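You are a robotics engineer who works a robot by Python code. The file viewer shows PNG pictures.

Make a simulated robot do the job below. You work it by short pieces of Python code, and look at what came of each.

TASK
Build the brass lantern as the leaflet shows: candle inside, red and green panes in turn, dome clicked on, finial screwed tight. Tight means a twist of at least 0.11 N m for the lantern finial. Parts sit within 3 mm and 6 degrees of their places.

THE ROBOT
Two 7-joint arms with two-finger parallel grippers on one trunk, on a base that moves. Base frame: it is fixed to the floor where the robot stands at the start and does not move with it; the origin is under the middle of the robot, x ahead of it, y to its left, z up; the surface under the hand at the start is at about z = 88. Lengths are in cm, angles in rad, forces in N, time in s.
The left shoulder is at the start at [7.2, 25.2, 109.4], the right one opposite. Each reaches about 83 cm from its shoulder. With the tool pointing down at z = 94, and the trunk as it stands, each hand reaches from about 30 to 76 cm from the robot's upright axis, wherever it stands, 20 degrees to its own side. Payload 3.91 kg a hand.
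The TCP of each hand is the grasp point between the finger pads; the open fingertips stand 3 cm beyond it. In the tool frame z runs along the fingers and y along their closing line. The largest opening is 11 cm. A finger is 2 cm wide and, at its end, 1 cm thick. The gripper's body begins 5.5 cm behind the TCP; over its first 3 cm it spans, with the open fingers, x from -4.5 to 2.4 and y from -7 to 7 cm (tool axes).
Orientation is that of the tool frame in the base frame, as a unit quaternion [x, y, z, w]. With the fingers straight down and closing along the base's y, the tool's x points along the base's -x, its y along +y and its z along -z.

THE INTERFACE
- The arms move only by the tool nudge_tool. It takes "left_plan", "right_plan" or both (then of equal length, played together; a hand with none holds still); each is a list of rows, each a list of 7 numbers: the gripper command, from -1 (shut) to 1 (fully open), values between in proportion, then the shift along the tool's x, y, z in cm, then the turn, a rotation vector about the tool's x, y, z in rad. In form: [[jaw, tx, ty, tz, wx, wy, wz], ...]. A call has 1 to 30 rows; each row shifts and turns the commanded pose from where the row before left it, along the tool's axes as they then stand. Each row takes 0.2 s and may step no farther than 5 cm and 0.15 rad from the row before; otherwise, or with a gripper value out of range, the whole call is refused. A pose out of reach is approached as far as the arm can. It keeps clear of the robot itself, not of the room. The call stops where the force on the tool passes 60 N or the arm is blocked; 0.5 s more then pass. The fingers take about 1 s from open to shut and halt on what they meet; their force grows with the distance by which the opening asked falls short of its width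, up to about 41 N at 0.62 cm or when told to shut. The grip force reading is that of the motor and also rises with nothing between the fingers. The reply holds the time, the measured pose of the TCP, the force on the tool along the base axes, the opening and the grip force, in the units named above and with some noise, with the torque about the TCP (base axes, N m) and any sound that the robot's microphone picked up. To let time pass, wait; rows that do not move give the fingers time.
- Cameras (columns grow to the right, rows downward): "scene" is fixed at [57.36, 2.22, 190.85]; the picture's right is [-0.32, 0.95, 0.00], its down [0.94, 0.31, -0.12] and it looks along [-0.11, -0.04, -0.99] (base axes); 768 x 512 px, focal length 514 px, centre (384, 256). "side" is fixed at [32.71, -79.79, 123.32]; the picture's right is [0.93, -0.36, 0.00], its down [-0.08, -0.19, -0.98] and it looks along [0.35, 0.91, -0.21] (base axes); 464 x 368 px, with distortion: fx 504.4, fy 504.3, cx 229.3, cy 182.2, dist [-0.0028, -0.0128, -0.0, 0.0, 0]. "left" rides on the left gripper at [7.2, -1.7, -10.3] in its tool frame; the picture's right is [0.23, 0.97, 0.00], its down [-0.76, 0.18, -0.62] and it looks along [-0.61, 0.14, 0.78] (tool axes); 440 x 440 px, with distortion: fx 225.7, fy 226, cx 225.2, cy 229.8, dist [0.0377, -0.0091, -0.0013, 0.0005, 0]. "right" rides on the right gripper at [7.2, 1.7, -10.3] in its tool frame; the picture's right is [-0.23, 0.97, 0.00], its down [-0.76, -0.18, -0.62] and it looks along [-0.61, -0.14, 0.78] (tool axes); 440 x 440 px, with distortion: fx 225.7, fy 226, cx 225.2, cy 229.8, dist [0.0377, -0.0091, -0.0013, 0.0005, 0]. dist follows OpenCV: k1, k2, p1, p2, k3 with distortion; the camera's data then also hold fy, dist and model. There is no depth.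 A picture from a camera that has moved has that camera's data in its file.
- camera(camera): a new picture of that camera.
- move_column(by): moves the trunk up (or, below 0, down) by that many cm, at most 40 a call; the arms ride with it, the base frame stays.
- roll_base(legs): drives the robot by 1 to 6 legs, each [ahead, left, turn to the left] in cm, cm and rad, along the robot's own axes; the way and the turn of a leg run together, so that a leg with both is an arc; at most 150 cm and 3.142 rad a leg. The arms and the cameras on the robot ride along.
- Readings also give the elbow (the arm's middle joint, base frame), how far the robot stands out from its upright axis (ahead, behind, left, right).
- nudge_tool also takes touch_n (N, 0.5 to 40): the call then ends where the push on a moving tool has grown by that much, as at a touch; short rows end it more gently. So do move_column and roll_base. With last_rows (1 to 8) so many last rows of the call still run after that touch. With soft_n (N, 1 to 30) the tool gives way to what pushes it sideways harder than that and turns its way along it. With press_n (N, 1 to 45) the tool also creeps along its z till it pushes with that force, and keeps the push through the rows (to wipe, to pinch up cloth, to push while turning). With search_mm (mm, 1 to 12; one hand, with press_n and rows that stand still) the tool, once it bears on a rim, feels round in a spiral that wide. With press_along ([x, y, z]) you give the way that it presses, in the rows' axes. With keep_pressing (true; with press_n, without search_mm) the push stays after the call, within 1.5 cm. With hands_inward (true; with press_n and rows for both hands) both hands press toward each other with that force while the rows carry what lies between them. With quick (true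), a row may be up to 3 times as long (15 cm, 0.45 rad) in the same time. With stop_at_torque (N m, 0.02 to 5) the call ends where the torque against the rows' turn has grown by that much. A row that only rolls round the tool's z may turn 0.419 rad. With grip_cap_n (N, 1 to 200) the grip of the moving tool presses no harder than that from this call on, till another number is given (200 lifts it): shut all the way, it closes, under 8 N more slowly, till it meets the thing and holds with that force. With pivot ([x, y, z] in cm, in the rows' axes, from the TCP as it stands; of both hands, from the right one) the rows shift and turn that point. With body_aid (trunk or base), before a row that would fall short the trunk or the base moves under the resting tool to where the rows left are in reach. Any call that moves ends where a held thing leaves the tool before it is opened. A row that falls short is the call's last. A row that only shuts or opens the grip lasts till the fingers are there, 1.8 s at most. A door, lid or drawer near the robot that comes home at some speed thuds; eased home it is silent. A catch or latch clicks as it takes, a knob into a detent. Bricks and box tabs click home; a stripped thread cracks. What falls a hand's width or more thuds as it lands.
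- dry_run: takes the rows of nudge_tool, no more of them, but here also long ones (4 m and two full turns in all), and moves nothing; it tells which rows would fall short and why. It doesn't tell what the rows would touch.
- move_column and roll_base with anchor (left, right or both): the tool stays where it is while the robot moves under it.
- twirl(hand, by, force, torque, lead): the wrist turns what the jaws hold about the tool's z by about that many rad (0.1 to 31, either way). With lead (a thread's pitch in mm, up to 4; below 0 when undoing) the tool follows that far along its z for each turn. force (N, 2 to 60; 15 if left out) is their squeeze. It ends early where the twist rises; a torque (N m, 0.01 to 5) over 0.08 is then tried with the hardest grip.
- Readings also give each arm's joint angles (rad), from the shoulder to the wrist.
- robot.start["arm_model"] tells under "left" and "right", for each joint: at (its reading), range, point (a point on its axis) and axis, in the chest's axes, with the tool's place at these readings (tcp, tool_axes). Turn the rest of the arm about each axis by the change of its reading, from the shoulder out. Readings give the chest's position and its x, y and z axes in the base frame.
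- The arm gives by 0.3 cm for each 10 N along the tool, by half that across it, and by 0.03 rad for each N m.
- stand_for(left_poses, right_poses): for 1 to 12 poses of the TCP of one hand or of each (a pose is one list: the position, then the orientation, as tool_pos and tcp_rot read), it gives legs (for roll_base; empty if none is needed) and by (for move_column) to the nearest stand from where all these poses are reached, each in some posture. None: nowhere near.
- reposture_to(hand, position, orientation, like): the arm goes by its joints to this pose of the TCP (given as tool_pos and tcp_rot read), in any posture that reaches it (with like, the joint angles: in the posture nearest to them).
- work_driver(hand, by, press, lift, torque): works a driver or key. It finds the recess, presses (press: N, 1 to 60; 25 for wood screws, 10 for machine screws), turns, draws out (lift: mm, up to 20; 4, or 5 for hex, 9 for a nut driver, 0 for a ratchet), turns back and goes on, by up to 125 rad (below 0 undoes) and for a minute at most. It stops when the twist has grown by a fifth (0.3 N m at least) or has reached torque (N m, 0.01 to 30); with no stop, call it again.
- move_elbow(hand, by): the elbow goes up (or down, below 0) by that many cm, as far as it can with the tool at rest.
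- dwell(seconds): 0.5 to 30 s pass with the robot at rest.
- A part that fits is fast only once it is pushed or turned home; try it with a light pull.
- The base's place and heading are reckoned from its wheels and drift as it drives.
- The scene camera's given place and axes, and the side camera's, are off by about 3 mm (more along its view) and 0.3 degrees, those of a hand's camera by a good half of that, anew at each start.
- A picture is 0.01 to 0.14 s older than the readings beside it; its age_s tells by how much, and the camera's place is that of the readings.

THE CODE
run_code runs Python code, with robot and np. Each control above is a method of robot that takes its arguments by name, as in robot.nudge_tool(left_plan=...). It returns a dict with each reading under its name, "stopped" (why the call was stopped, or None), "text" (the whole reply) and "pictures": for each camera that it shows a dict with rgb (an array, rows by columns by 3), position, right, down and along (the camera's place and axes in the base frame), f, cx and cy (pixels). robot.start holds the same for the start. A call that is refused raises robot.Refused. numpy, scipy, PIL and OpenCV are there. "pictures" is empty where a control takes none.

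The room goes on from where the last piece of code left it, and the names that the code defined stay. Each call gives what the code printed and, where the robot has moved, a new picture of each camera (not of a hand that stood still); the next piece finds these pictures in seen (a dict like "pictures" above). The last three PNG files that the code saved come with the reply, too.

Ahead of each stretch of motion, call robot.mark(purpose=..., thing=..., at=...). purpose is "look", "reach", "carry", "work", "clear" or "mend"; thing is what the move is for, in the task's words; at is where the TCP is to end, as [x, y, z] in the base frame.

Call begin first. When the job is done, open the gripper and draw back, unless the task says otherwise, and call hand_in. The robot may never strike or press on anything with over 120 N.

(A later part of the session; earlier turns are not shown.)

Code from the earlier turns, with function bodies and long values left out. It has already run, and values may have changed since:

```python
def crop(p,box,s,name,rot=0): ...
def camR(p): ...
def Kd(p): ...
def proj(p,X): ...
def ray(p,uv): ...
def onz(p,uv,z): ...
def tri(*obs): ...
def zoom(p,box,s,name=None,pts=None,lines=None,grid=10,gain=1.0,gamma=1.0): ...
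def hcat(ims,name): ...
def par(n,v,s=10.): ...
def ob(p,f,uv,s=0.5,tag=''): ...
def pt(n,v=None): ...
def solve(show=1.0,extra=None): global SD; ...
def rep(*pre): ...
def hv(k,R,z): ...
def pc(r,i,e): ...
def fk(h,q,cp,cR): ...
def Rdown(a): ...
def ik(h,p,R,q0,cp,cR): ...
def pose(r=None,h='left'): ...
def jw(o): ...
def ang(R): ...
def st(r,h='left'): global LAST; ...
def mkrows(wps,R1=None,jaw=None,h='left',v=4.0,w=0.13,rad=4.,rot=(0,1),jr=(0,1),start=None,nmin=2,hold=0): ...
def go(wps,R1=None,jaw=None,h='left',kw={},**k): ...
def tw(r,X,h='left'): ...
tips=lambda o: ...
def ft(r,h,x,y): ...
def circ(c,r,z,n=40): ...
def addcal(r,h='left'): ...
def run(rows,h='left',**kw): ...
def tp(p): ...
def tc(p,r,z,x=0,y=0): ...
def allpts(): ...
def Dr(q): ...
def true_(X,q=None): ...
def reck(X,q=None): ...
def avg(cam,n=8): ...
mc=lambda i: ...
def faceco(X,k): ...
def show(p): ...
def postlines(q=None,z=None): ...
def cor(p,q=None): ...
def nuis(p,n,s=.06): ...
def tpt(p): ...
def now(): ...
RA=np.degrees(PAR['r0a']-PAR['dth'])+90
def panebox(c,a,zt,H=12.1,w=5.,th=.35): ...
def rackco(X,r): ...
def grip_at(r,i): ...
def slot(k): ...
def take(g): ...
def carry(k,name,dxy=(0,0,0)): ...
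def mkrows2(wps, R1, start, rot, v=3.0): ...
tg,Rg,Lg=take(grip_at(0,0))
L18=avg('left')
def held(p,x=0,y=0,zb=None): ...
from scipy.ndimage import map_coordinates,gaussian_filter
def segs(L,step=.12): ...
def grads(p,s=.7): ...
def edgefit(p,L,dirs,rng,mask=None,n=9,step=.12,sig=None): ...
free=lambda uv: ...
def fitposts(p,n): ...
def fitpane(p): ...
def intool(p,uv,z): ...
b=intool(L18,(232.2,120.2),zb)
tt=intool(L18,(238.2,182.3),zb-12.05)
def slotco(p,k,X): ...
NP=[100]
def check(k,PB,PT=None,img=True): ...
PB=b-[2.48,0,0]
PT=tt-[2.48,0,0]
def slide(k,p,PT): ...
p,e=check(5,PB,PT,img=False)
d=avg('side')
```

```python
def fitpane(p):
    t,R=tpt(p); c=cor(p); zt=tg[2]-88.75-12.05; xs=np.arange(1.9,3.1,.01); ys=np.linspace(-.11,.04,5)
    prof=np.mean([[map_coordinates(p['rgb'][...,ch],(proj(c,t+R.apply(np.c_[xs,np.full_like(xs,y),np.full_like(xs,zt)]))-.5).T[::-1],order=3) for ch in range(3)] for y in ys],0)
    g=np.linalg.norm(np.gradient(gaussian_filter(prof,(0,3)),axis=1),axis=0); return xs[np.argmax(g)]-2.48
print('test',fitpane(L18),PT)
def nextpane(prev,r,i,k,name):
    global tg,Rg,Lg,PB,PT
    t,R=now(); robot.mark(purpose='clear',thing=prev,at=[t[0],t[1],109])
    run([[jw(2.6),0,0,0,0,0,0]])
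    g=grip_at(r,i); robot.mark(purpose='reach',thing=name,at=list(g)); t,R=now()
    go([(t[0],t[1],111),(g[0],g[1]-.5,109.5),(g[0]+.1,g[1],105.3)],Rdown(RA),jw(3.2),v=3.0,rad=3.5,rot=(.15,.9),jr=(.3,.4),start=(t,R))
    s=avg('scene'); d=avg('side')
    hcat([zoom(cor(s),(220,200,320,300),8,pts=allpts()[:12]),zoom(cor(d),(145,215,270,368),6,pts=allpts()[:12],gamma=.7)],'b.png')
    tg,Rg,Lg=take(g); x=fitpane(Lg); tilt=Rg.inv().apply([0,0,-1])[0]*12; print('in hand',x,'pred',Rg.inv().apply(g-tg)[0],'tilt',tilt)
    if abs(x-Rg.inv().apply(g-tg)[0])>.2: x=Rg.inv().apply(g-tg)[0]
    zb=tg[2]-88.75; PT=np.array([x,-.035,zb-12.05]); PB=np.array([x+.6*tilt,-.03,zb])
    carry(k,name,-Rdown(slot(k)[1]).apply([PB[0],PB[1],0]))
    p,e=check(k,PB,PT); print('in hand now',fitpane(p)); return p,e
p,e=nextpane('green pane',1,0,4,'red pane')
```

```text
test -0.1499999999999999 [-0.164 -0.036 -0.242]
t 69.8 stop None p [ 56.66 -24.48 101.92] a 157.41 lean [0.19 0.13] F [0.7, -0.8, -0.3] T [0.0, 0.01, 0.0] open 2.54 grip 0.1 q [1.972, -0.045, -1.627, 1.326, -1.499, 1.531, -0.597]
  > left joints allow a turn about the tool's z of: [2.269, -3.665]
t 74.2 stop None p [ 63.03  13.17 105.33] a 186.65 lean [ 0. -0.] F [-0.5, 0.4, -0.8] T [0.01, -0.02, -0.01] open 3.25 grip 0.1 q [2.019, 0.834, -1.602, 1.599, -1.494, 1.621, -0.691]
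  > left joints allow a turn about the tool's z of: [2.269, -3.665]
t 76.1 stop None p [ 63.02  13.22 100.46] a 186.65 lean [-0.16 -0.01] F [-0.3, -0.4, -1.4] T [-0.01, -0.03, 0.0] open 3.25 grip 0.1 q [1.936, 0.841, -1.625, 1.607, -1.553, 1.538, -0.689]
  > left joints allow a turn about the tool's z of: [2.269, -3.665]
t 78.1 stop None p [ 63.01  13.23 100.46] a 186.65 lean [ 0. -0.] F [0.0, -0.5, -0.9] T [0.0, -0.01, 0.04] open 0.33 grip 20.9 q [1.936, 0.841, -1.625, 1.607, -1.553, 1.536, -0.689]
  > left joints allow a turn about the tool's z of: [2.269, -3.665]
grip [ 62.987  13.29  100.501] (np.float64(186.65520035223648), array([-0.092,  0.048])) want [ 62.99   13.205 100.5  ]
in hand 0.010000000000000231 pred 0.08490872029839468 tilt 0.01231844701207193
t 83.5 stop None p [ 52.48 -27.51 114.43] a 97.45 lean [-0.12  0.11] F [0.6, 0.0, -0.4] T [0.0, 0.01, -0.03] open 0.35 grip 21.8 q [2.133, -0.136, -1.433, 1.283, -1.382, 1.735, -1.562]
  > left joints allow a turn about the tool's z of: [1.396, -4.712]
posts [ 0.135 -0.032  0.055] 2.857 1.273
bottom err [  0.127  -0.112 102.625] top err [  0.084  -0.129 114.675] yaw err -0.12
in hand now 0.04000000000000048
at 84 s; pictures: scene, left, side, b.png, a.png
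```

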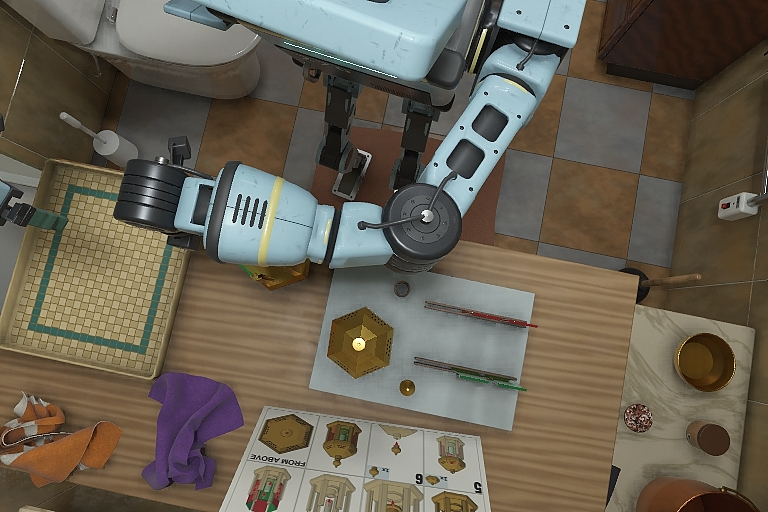

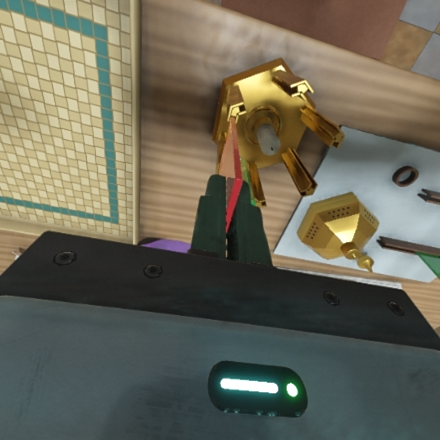

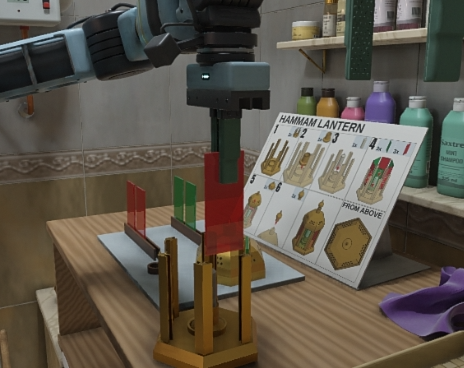

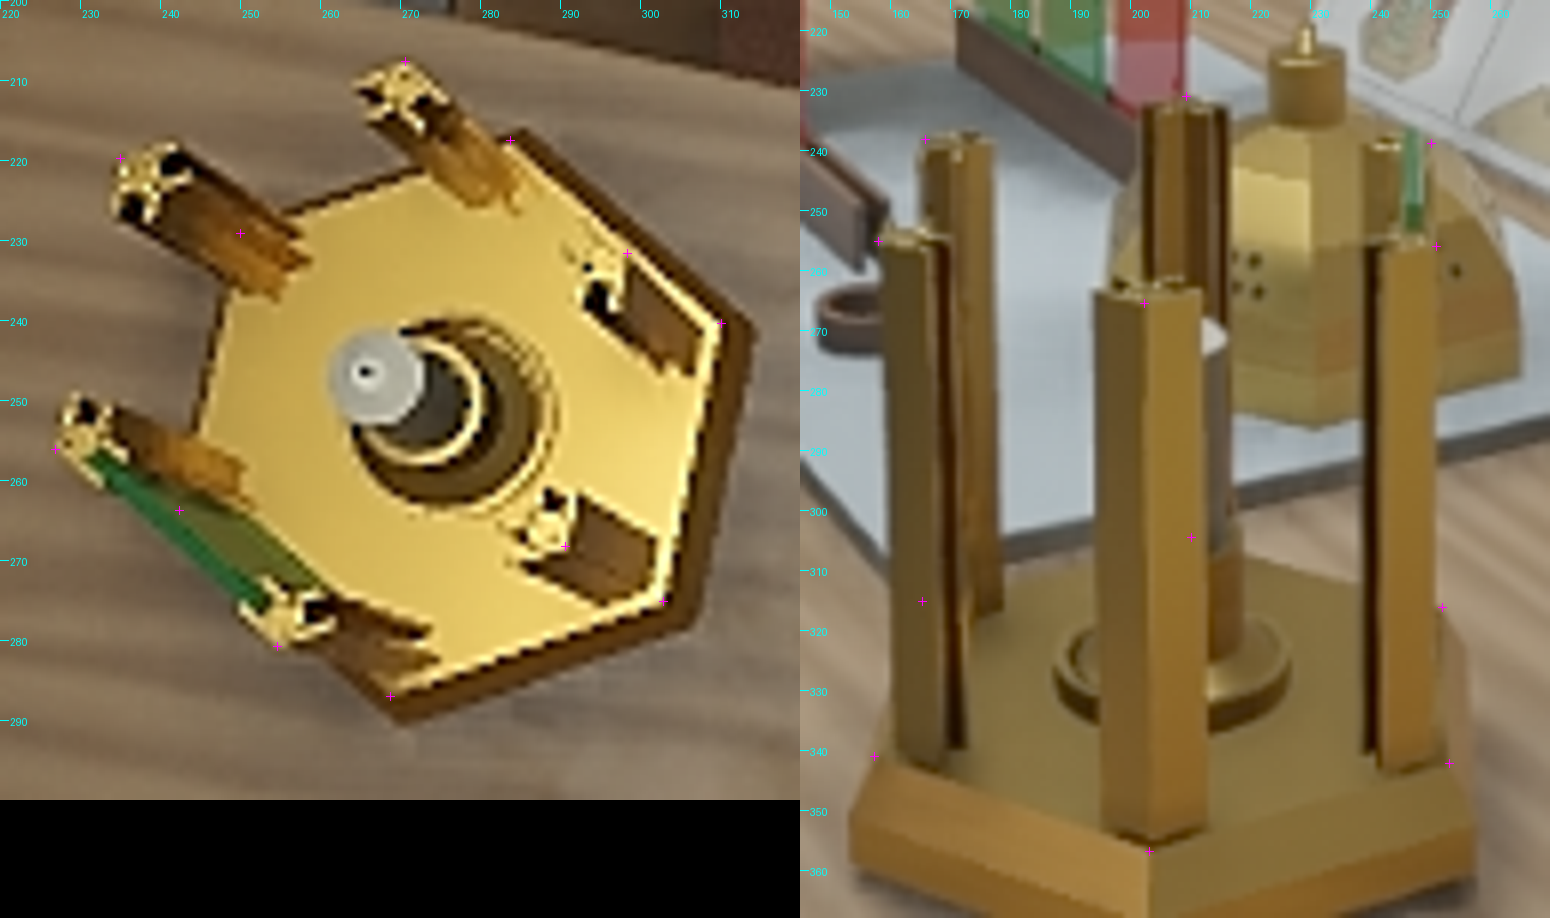

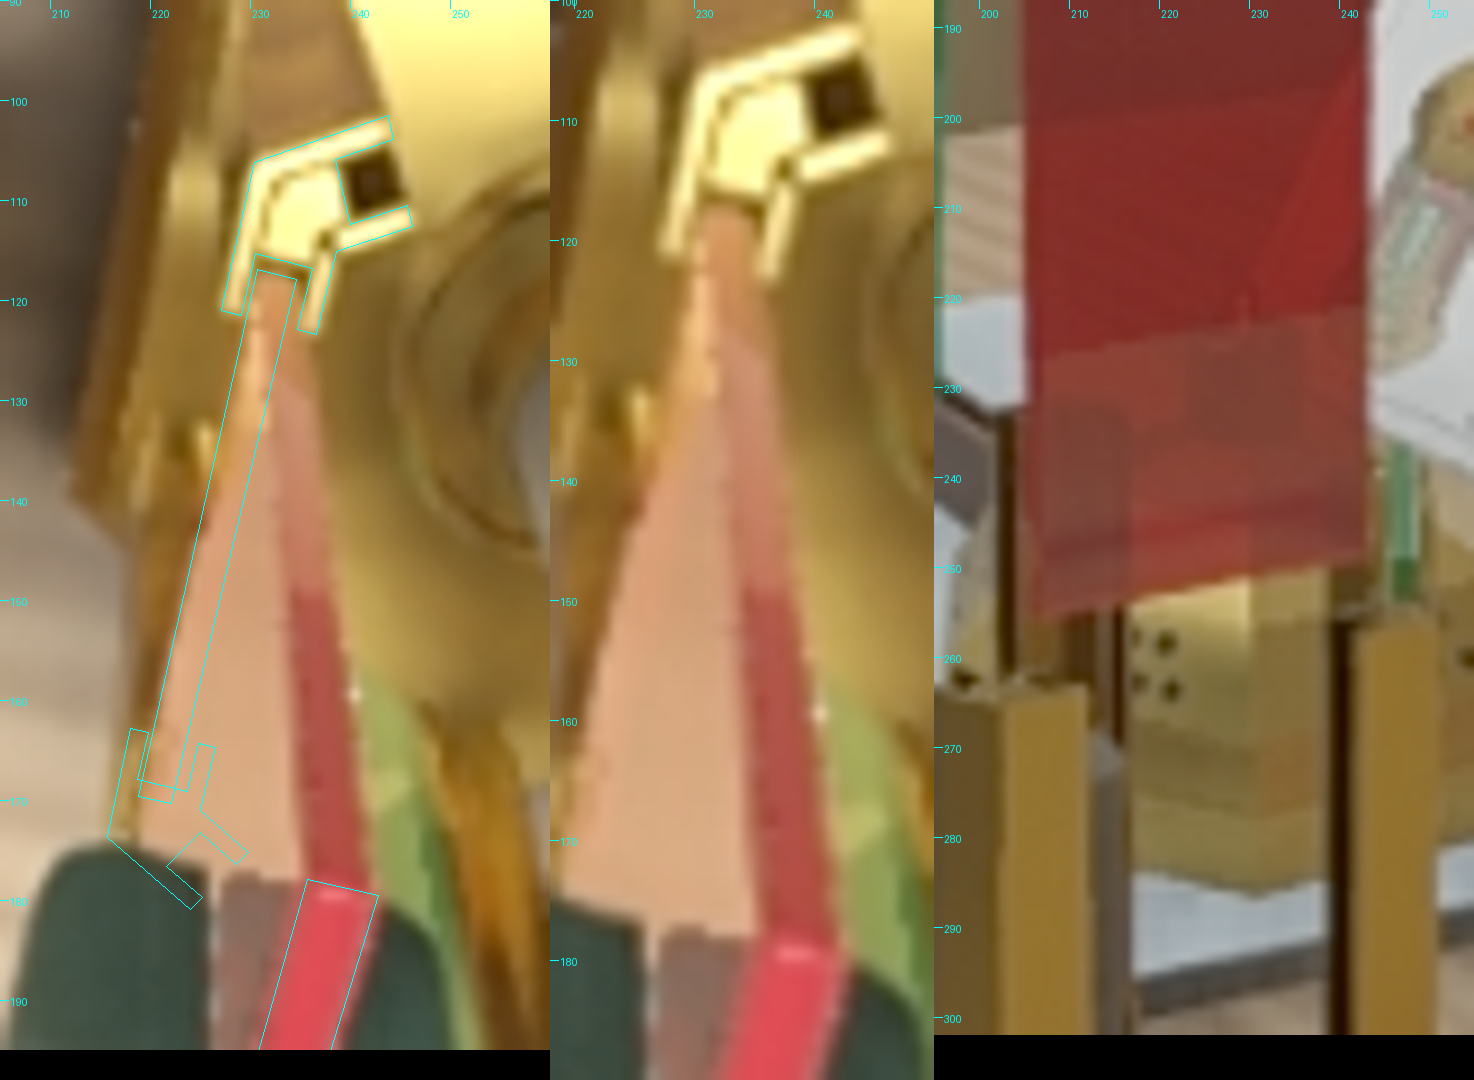

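```python
def insert(k,e):
    dz=max(0,e[2]-102.1)
    if max(abs(e[:2]))>.04 or dz>.3:
        run([[-1,-e[0]/2,-e[1]/2,dz/3,0,0,0]]*2+[[-1,0,0,dz/3,0,0,0]]); p,e=check(k,PB,PT,img=False)
    if max(abs(e[:2]))>.16: print('too far off'); check(k,PB,PT); return False
    c=-np.where(abs(e[:2])>.025,e[:2],0)*.85
    r=run([[-1,c[0],c[1],.04,0,0,0],[-1,0,0,.08,0,0,0]]+[[-1,0,0,.15,0,0,0]]*4+[[-1,0,0,.3,0,0,0]]*4,touch_n=3)
    p,e=check(k,PB,PT)
    if r['stopped'] or e[2]>101.2: return False
    z=slide(k,p,PT); p,e=check(k,PB,PT,img=False); d=avg('side')
    hcat([zoom(cor(p),(0,40,440,290),2.4,lines=postlines(),gamma=.8,grid=50),zoom(cor(d),(140,190,280,368),4,gamma=.7,pts=allpts()[:12])],'a.png')
    return z<90.55
PB[0]+=.02;PT[0]+=.02;e[0]+=.02
print(insert(4,e))
```

```text
t 84.6 stop None p [ 52.73 -27.36 113.89] a 97.45 lean [-0.12  0.11] F [1.2, 0.4, -1.2] T [-0.02, 0.01, 0.06] open 0.35 grip 21.3 q [2.126, -0.129, -1.44, 1.29, -1.388, 1.728, -1.564]
  > left joints allow a turn about the tool's z of: [1.396, -4.712]
posts [0.022 0.229 0.035] 2.961 1.104
bottom err [ -0.022   0.038 102.12 ] top err [ -0.063  -0.001 114.17 ] yaw err 0.04
t 87.0 stop None p [ 52.66 -27.26 112.02] a 97.45 lean [-0.12  0.11] F [0.2, -0.2, -0.6] T [0.01, -0.01, -0.04] open 0.35 grip 21.4 q [2.094, -0.124, -1.461, 1.312, -1.41, 1.7, -1.555]
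  > left joints allow a turn about the tool's z of: [1.396, -4.712]
posts [ 0.098  0.201 -0.023] 3.138 1.125
bottom err [ -0.034   0.019 100.226] top err [ -0.059   0.002 112.276] yaw err -0.10
t 92.8 stop stopped in row 25 (left hand): the force on the tool changed by as much as was asked; the commanded pose now lies on the row's line, as far along as the tool got p [ 52.67 -27.35 102.08] a 97.45 lean [-0.01  0.11] F [0.6, -1.3, 1.5] T [0.02, -0.04, 0.02] open 0.35 grip 21.7 q [1.943, -0.11, -1.585, 1.375, -1.532, 1.562, -1.529]
  > left joints allow a turn about the tool's z of: [1.396, -4.538]
  > stopped in row 25 (left hand): the force on the tool changed by as much as was asked; the commanded pose now lies on the row's line, as far along as the tool got
pane bottom z 90.26052634131206
posts [ 0.224 -0.022 -0.013] 2.456 0.705
bottom err [-0.03   0.06  90.205] top err [ -0.049   0.037 102.255] yaw err -0.14
True
at 93 s; pictures: scene, left, side, a.png
```

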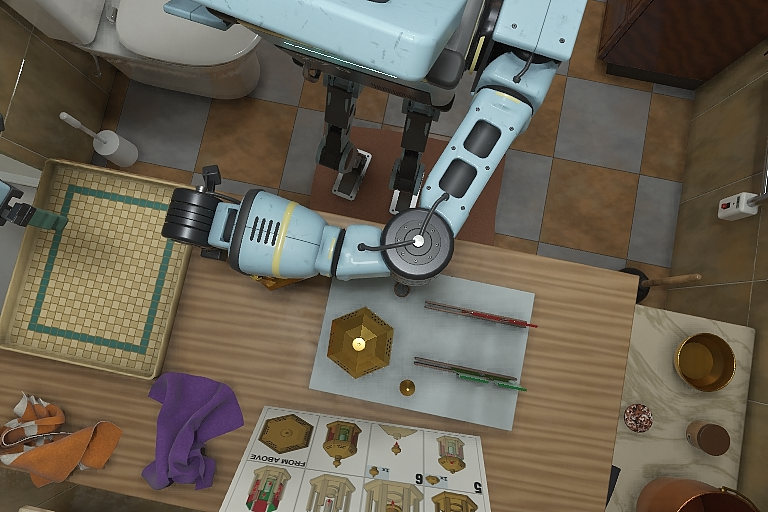

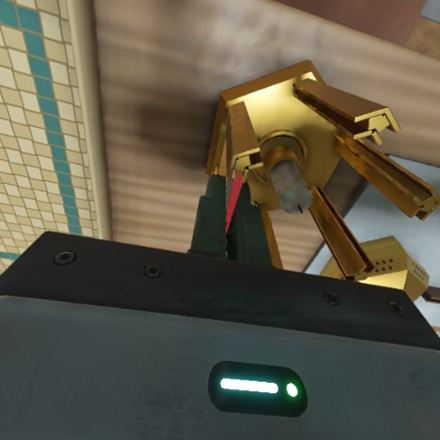

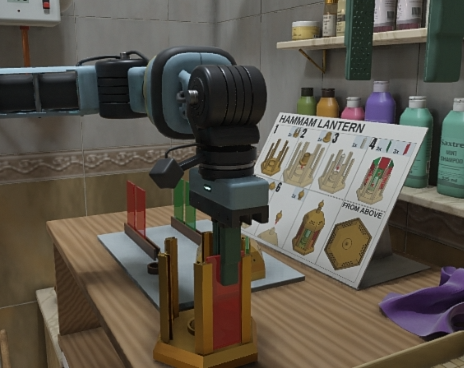

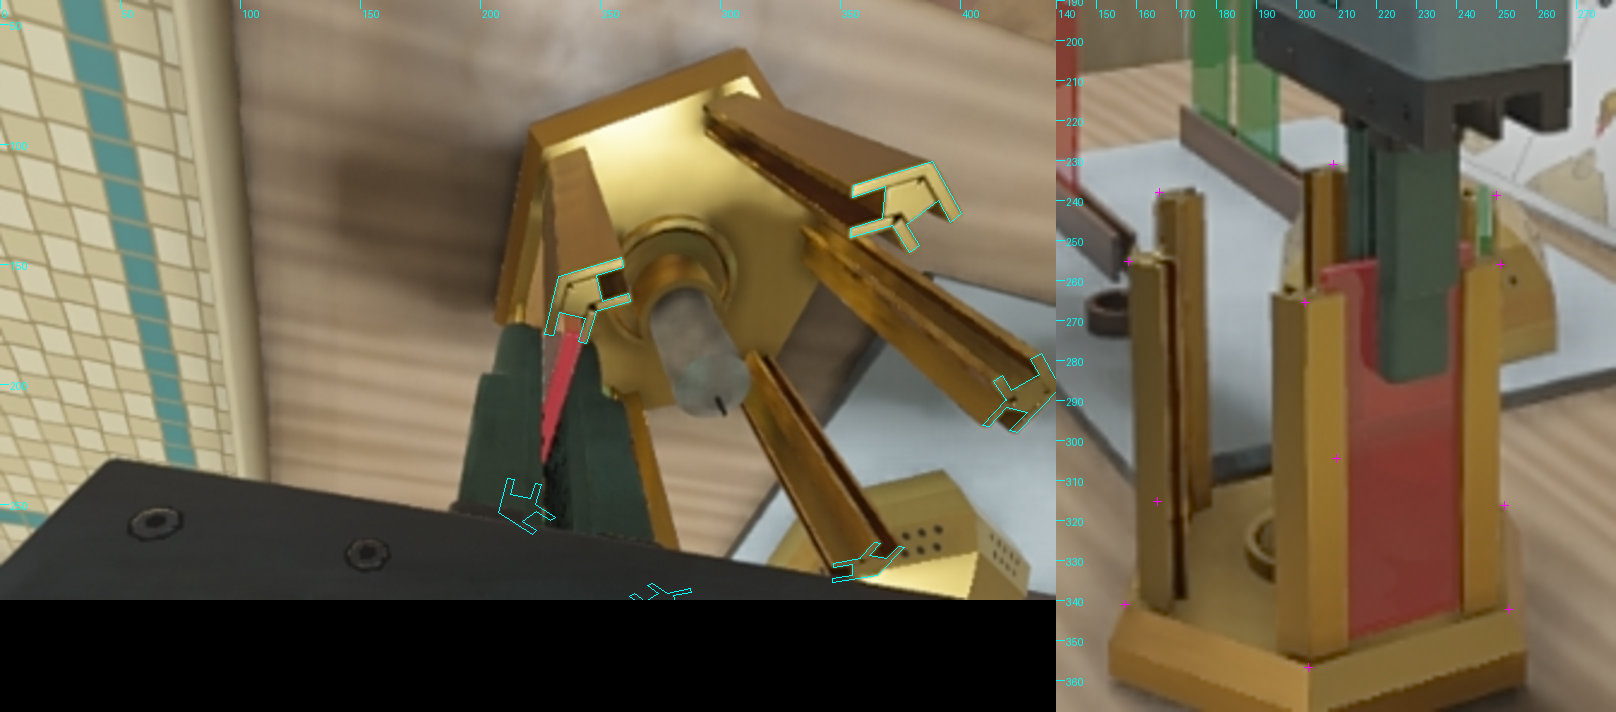

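```python
p,e=nextpane('red pane',1,1,3,'green pane')
```

```text
t 93.4 stop None p [ 52.66 -27.34 102.07] a 97.45 lean [-0.01  0.11] F [0.9, 0.4, 0.6] T [0.01, -0.03, -0.04] open 2.51 grip 0.1 q [1.943, -0.11, -1.585, 1.375, -1.532, 1.562, -1.527]
  > left joints allow a turn about the tool's z of: [1.396, -4.538]
t 98.5 stop None p [ 62.21  19.85 105.28] a 186.73 lean [-0.01  0.16] F [1.1, 1.0, 0.4] T [-0.02, 0.0, 0.0] open 3.24 grip 0.0 q [1.979, 0.969, -1.552, 1.593, -1.531, 1.649, -0.826]
  > left joints allow a turn about the tool's z of: [2.094, -3.84]
t 100.4 stop None p [ 62.35  19.55 100.4 ] a 186.73 lean [-0.01  0.16] F [-0.4, 0.5, 0.0] T [0.02, 0.02, 0.0] open 3.24 grip 0.1 q [1.915, 0.969, -1.602, 1.597, -1.569, 1.545, -0.824]
  > left joints allow a turn about the tool's z of: [2.094, -3.84]
t 102.5 stop None p [ 62.29  19.72 100.44] a 186.73 lean [-0.01  0.16] F [0.5, -0.4, 0.5] T [-0.01, -0.02, -0.01] open 0.34 grip 20.8 q [1.915, 0.97, -1.602, 1.6, -1.569, 1.545, -0.822]
  > left joints allow a turn about the tool's z of: [2.094, -3.84]
grip [ 62.242  19.658 100.495] (np.float64(186.69678684541537), array([0.017, 0.119])) want [ 62.232  19.758 100.5  ]
in hand -0.16999999999999948 pred -0.10036556293575054 tilt 0.024418258453639027
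t 108.3 stop None p [ 47.8  -25.54 114.64] a 217.54 lean [ 0.15 -0.2 ] F [0.2, 0.5, -0.5] T [0.01, -0.02, -0.01] open 0.34 grip 21.7 q [2.244, -0.04, -1.531, 1.536, -1.232, 1.6, 0.674]
  > left joints allow a turn about the tool's z of: [3.665, -2.618]
posts [-0.043  0.011 -0.065] 2.412 1.085
bottom err [  0.088   0.061 102.895] top err [  0.033   0.027 114.945] yaw err 0.13
in hand now -0.16999999999999948
at 108 s; pictures: scene, left, side, b.png, a.png
```

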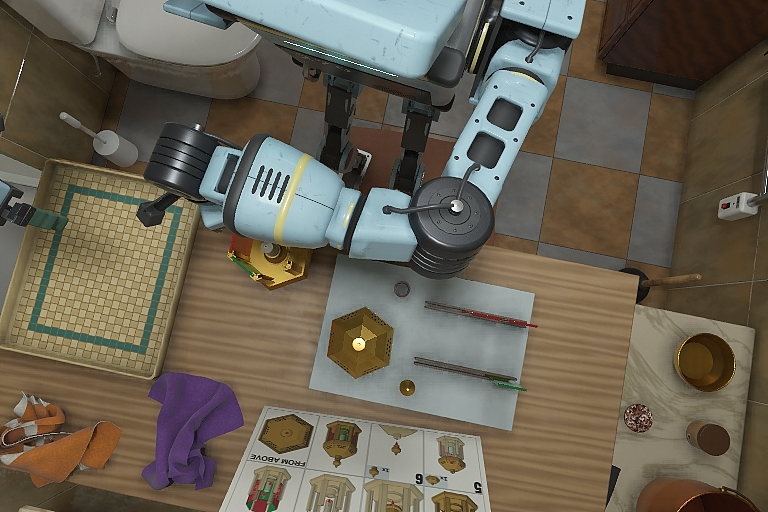

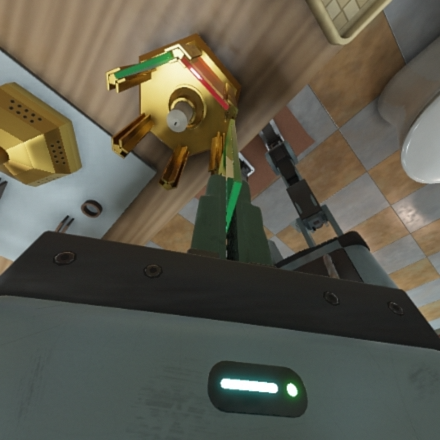

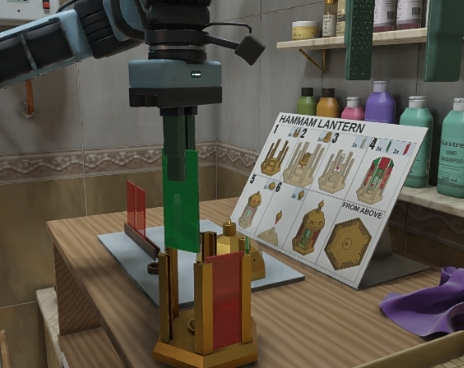

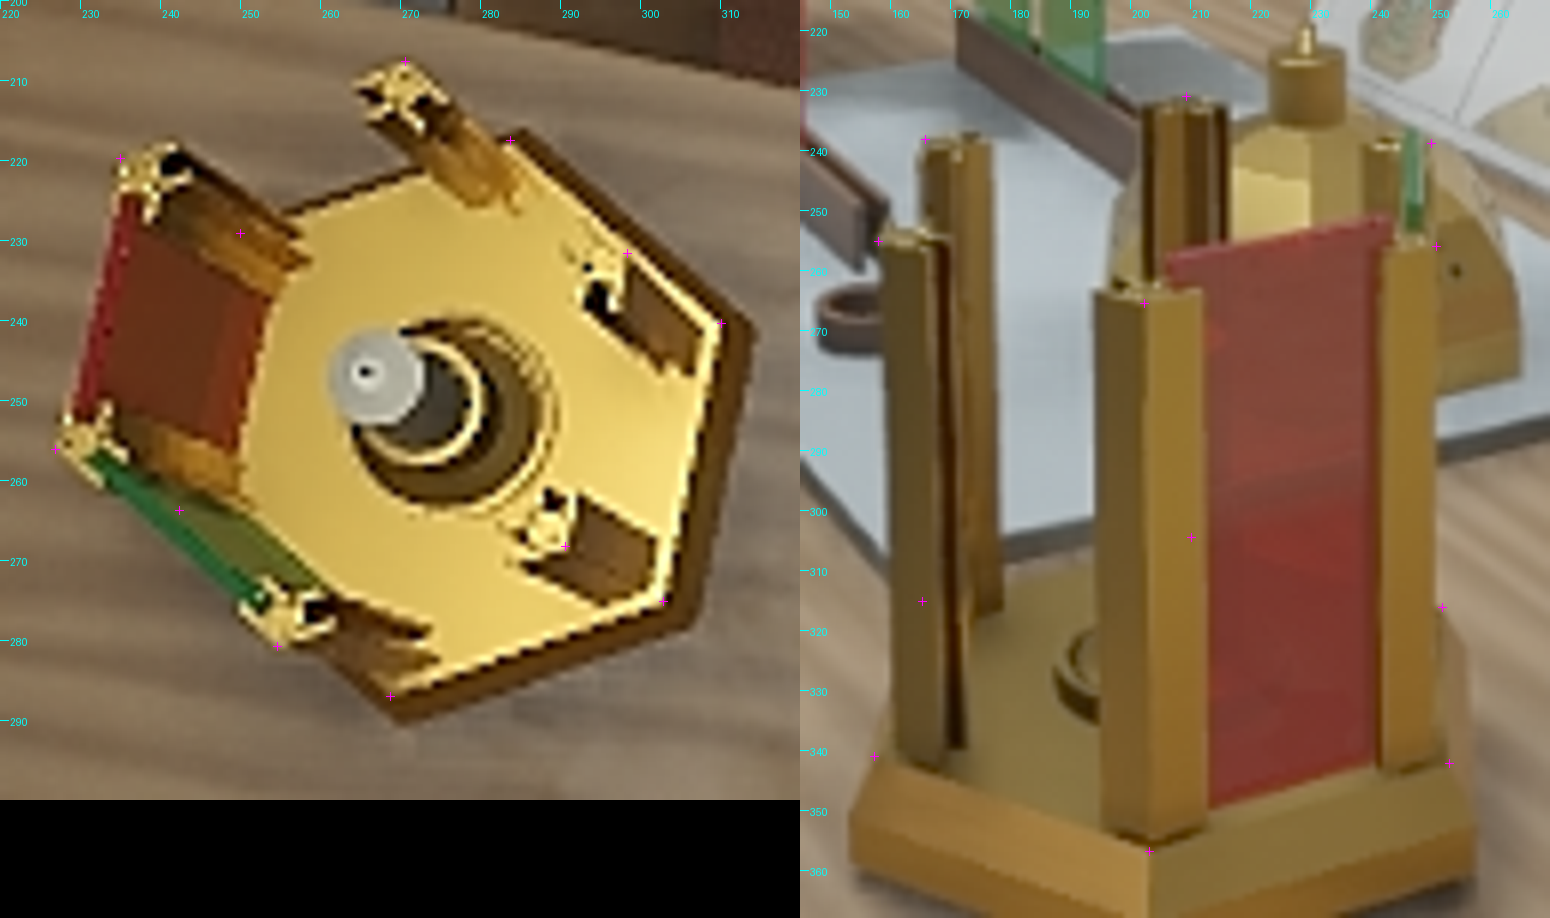

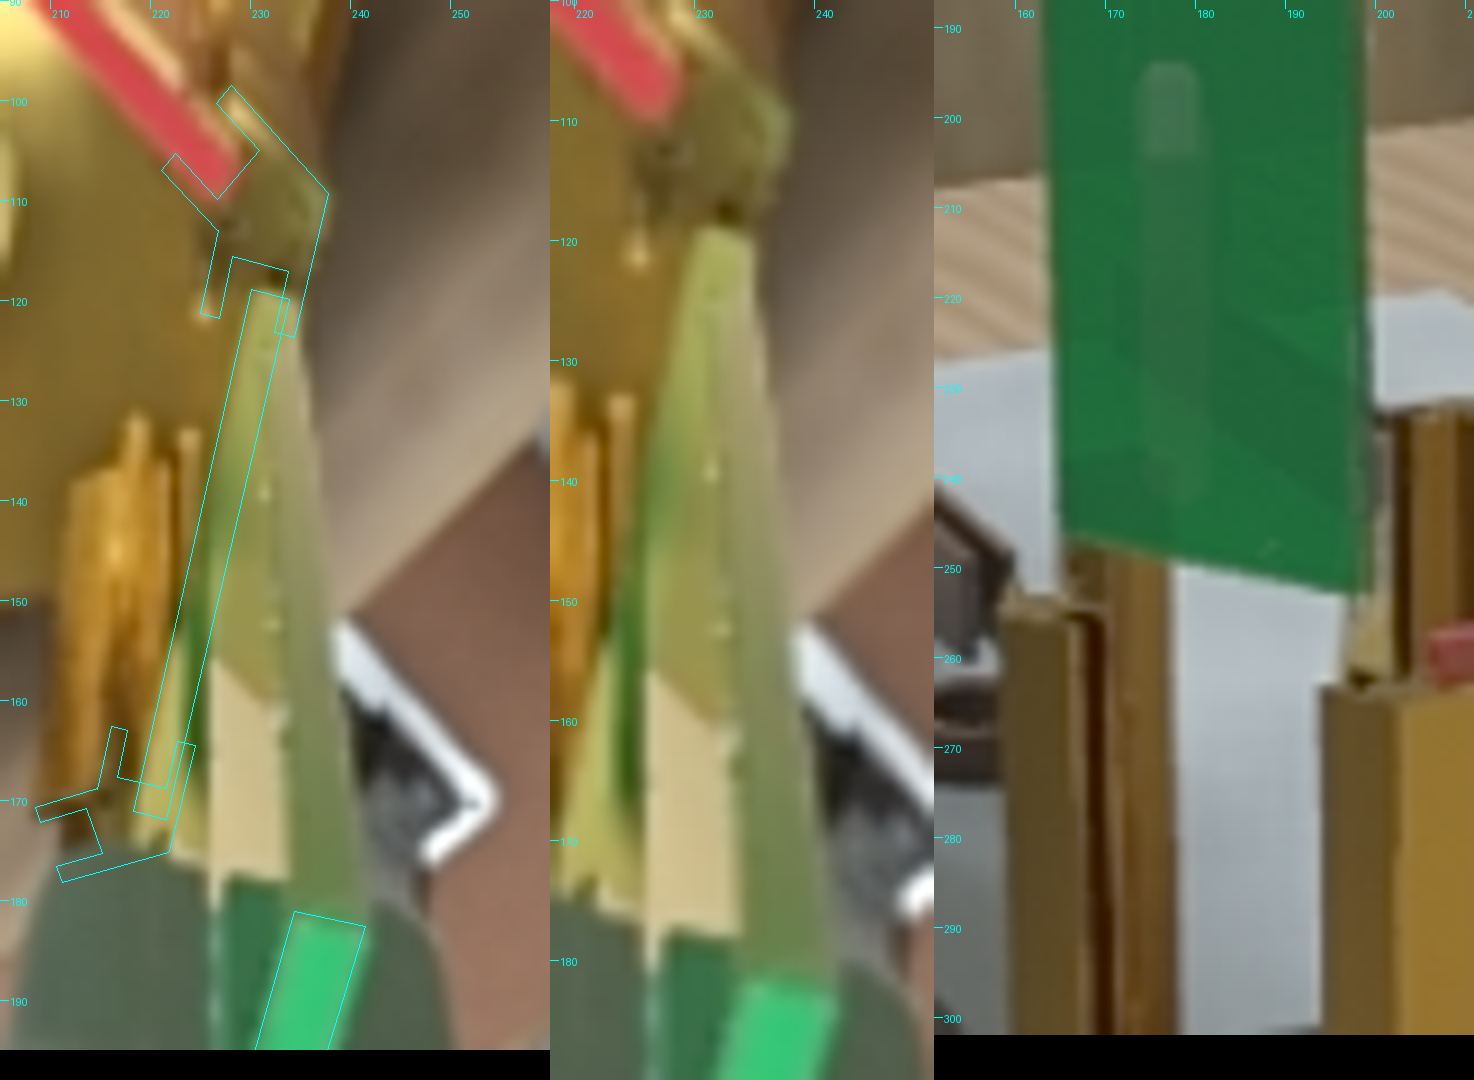

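```python
PB[:2]+=.02;e[:2]+=.02
print(insert(3,e))
```

```text
t 109.1 stop None p [ 47.83 -25.36 113.87] a 217.54 lean [ 0.15 -0.2 ] F [-0.5, -0.3, 0.0] T [-0.02, -0.01, 0.02] open 0.34 grip 21.5 q [2.232, -0.033, -1.541, 1.552, -1.243, 1.588, 0.679]
  > left joints allow a turn about the tool's z of: [3.665, -2.618]
posts [ 0.001  0.128 -0.101] 2.453 1.143
bottom err [ -0.01   -0.063 102.142] top err [ -0.102  -0.114 114.192] yaw err 0.20
t 111.5 stop None p [ 47.83 -25.43 111.94] a 217.54 lean [ 0.15 -0.2 ] F [0.2, 0.3, 0.5] T [0.02, -0.02, -0.01] open 0.34 grip 21.4 q [2.206, -0.031, -1.566, 1.573, -1.271, 1.56, 0.691]
  > left joints allow a turn about the tool's z of: [3.665, -2.618]
posts [-0.011 -0.036 -0.059] 2.413 0.911
bottom err [ -0.021  -0.043 100.242] top err [ -0.113  -0.105 112.292] yaw err 0.07
t 117.3 stop stopped in row 25 (left hand): the force on the tool changed by as much as was asked; the commanded pose now lies on the row's line, as far along as the tool got p [ 47.78 -25.47 102.02] a 217.54 lean [ 0.05 -0.15] F [0.3, 0.0, 0.1] T [0.03, 0.04, -0.03] open 0.34 grip 21.5 q [2.059, -0.042, -1.703, 1.625, -1.422, 1.421, 0.731]
  > left joints allow a turn about the tool's z of: [3.665, -2.269]
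  > stopped in row 25 (left hand): the force on the tool changed by as much as was asked; the commanded pose now lies on the row's line, as far along as the tool got
pane bottom z 90.35036428876417
posts [-0.039  0.03   0.116] 2.553 0.695
bottom err [ 0.028  0.021 90.309] top err [ -0.051  -0.028 102.359] yaw err 0.12
True
at 117 s; pictures: scene, left, side, a.png
```

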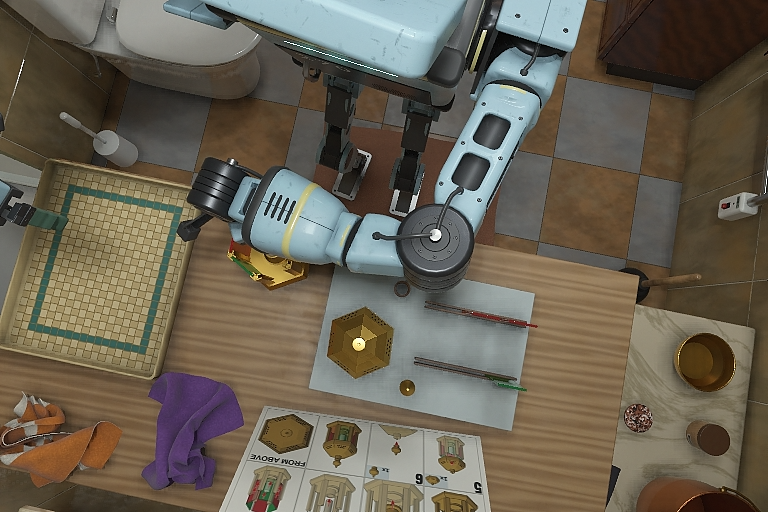

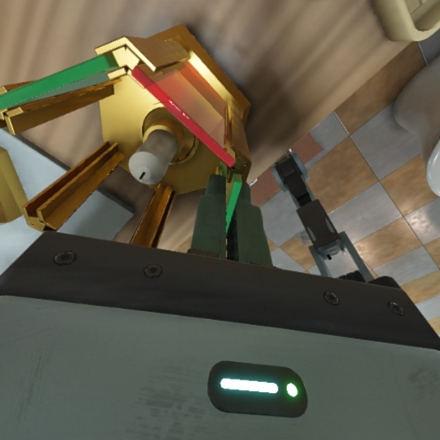

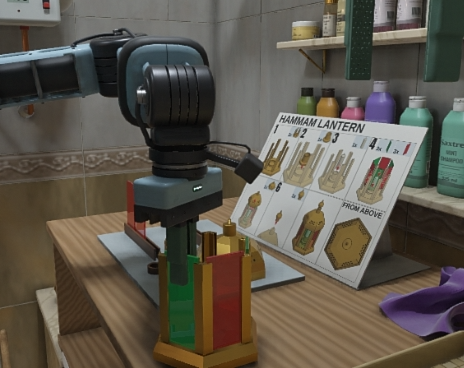

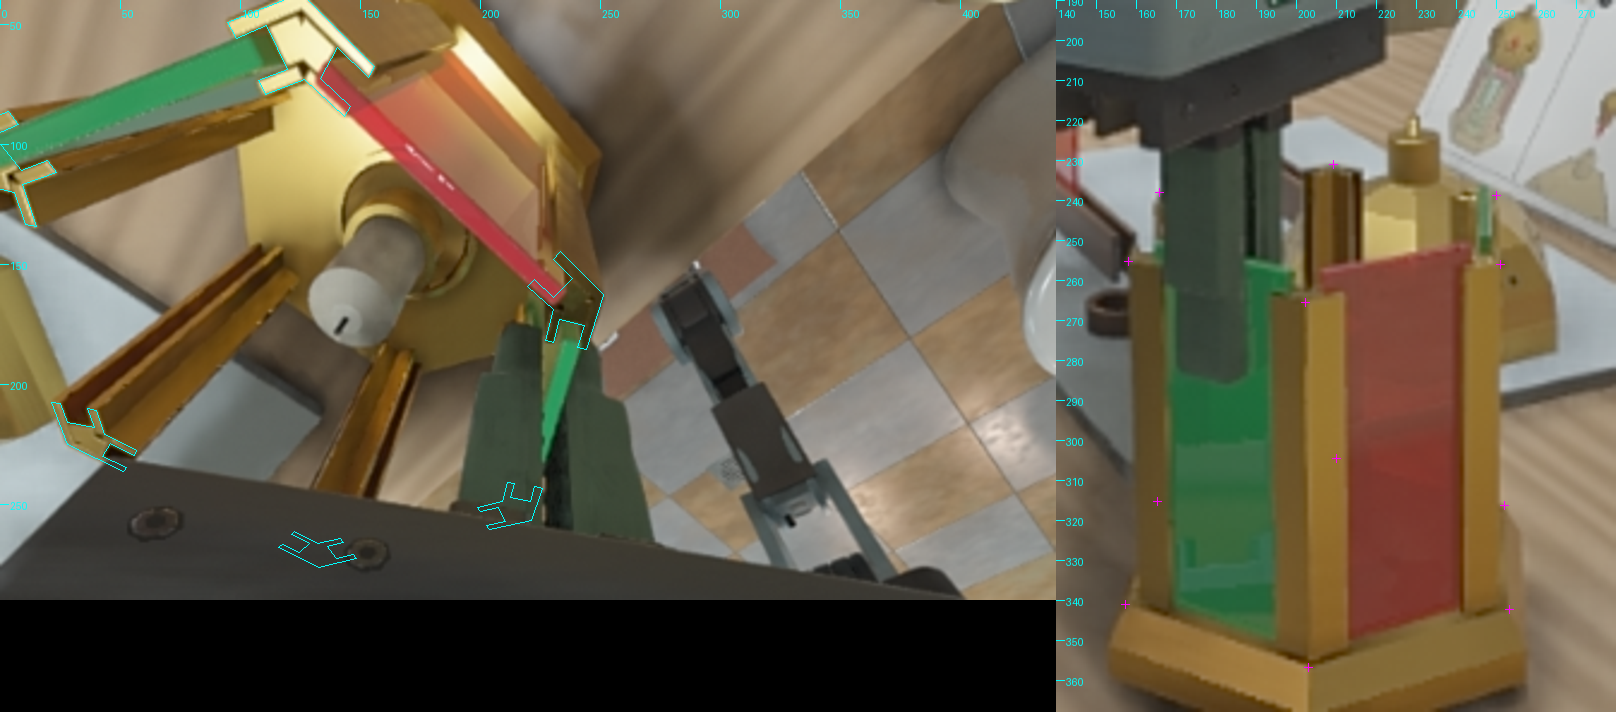

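```python
p,e=nextpane('green pane',0,1,2,'red pane')
import os; os.remove('b.png')
```

```text
t 117.8 stop None p [ 47.78 -25.47 102.02] a 217.54 lean [ 0.05 -0.15] F [0.1, -0.1, 0.0] T [-0.02, 0.0, 0.02] open 2.55 grip 0.0 q [2.059, -0.042, -1.703, 1.625, -1.422, 1.421, 0.731]
  > left joints allow a turn about the tool's z of: [3.665, -2.269]
t 122.9 stop None p [ 51.46  18.51 105.3 ] a 186.49 lean [ 0.09 -0.24] F [-1.0, -0.1, -1.1] T [0.02, -0.01, 0.02] open 3.05 grip 0.1 q [2.037, 1.204, -1.604, 2.049, -1.485, 1.627, -0.613]
  > left joints allow a turn about the tool's z of: [2.269, -3.491]
t 124.8 stop None p [ 51.33  18.5  100.4 ] a 186.81 lean [ 0.01 -0.16] F [-0.3, -0.5, 0.8] T [-0.01, -0.01, 0.0] open 3.05 grip 0.1 q [1.937, 1.211, -1.641, 2.059, -1.576, 1.529, -0.602]
  > left joints allow a turn about the tool's z of: [2.269, -3.491]
t 126.1 stop None p [ 51.31  18.49 100.39] a 186.81 lean [ 0.01 -0.16] F [-0.4, -1.5, 0.6] T [-0.03, 0.03, -0.02] open 0.33 grip 24.6 q [1.937, 1.211, -1.641, 2.059, -1.576, 1.529, -0.602]
  > left joints allow a turn about the tool's z of: [2.269, -3.491]
grip [ 51.32   18.46  100.416] (np.float64(186.7999189886798), array([-0.058, -0.167])) want [ 51.328  18.483 100.5  ]
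in hand 0.030000000000000693 pred -0.02166654122199084 tilt -0.033260578243570024
t 131.3 stop None p [ 46.99 -20.2  114.3 ] a 157.16 lean [0.19 0.13] F [-0.1, -0.4, -0.8] T [-0.01, -0.03, -0.01] open 0.33 grip 21.2 q [2.215, 0.117, -1.503, 1.728, -1.25, 1.623, -0.339]
  > left joints allow a turn about the tool's z of: [2.618, -3.665]
posts [0.023 0.014 0.003] 2.223 1.139
bottom err [  0.03   -0.033 102.748] top err [  0.064  -0.001 114.798] yaw err -0.31
in hand now 0.010000000000000231
at 131 s; pictures: scene, left, side, a.png
```

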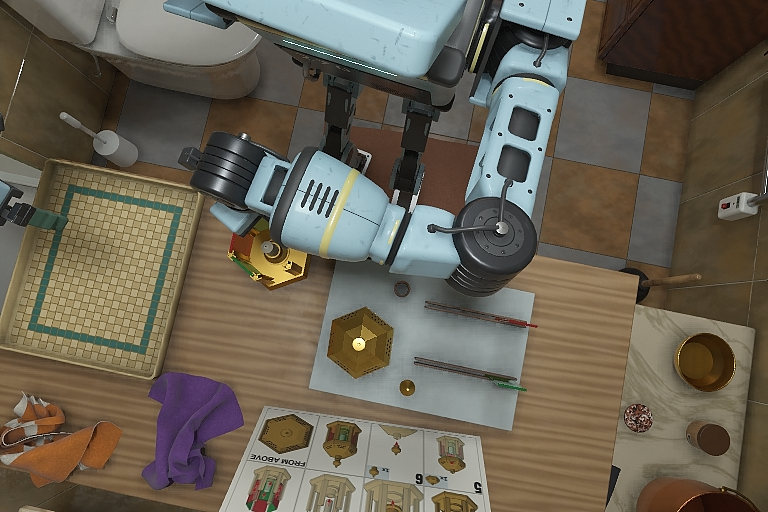

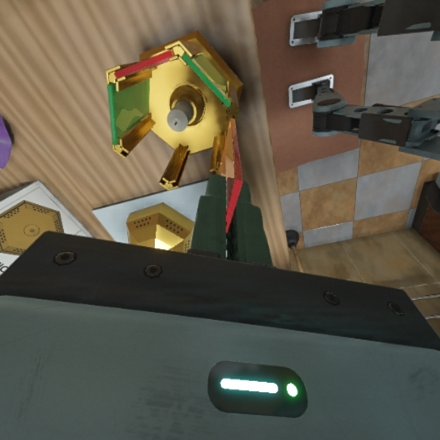

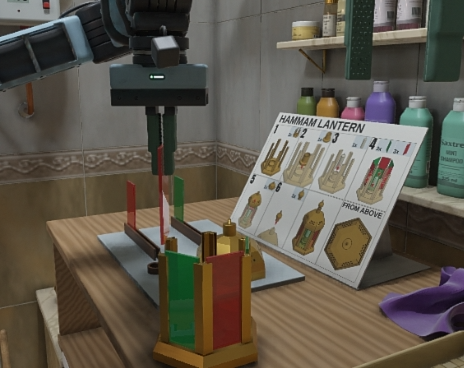

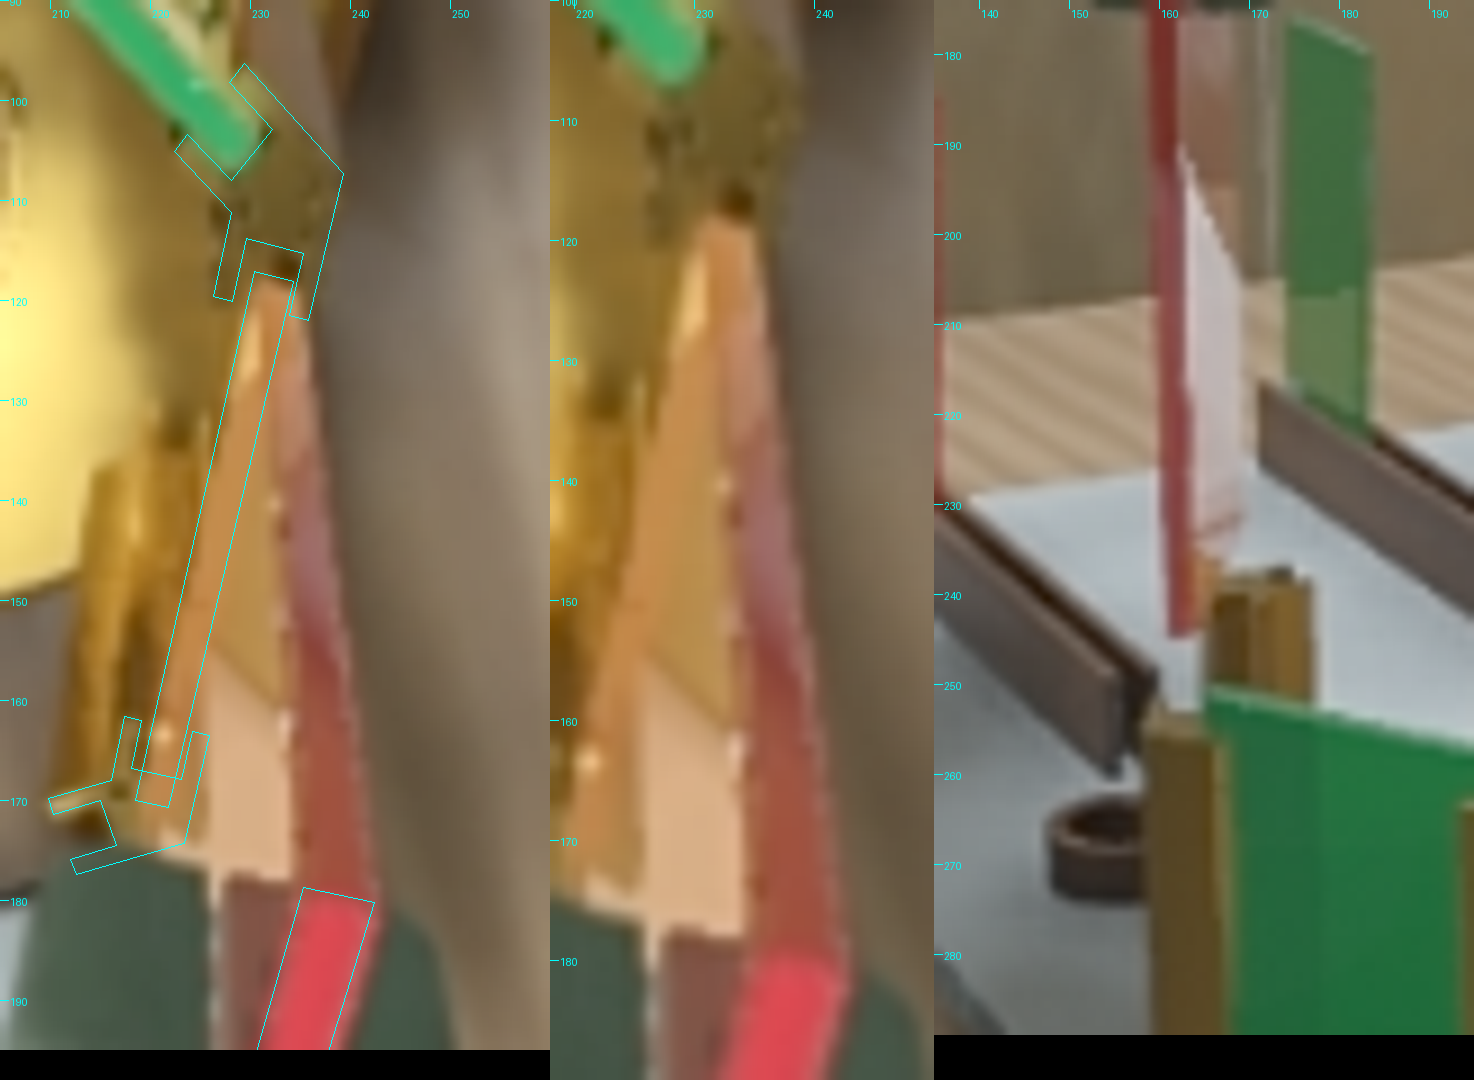

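```python
dd=np.array([-.04,.02]);PB[:2]+=dd;e[:2]+=dd;PT[0]-=.02
print(insert(2,e))
```

```text
t 132.3 stop None p [ 47.   -20.28 113.65] a 157.16 lean [0.03 0.16] F [-0.1, -0.4, -1.5] T [0.0, -0.03, -0.02] open 0.33 grip 20.4 q [2.203, 0.119, -1.511, 1.74, -1.26, 1.613, -0.333]
  > left joints allow a turn about the tool's z of: [2.618, -3.665]
posts [-0.109  0.006 -0.048] 2.323 1.015
bottom err [ -0.031   0.093 102.03 ] top err [  0.017   0.073 114.08 ] yaw err -0.32
t 134.7 stop None p [ 46.98 -20.25 111.85] a 157.16 lean [0.19 0.13] F [0.1, -0.3, -0.1] T [0.01, -0.01, 0.01] open 0.33 grip 21.1 q [2.175, 0.119, -1.536, 1.756, -1.293, 1.588, -0.325]
  > left joints allow a turn about the tool's z of: [2.618, -3.665]
posts [ 0.253 -0.062 -0.092] 2.387 1.032
bottom err [  0.012   0.022 100.204] top err [  0.077   0.007 112.254] yaw err -0.37
t 140.3 stop stopped in row 25 (left hand): the force on the tool changed by as much as was asked; the commanded pose now lies on the row's line, as far along as the tool got p [ 47.02 -20.31 101.98] a 157.16 lean [0.19 0.13] F [-0.7, -0.1, -0.2] T [-0.03, -0.04, -0.02] open 0.33 grip 20.7 q [2.025, 0.115, -1.672, 1.808, -1.475, 1.459, -0.286]
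  > left joints allow a turn about the tool's z of: [2.618, -3.316]
  > stopped in row 25 (left hand): the force on the tool changed by as much as was asked; the commanded pose now lies on the row's line, as far along as the tool got
pane bottom z 90.2891299023378
posts [ 0.118  0.068 -0.025] 2.055 0.62
bottom err [-0.02   0.009 90.29 ] top err [  0.068   0.019 102.339] yaw err -0.23
True
at 140 s; pictures: scene, left, side, a.png
```

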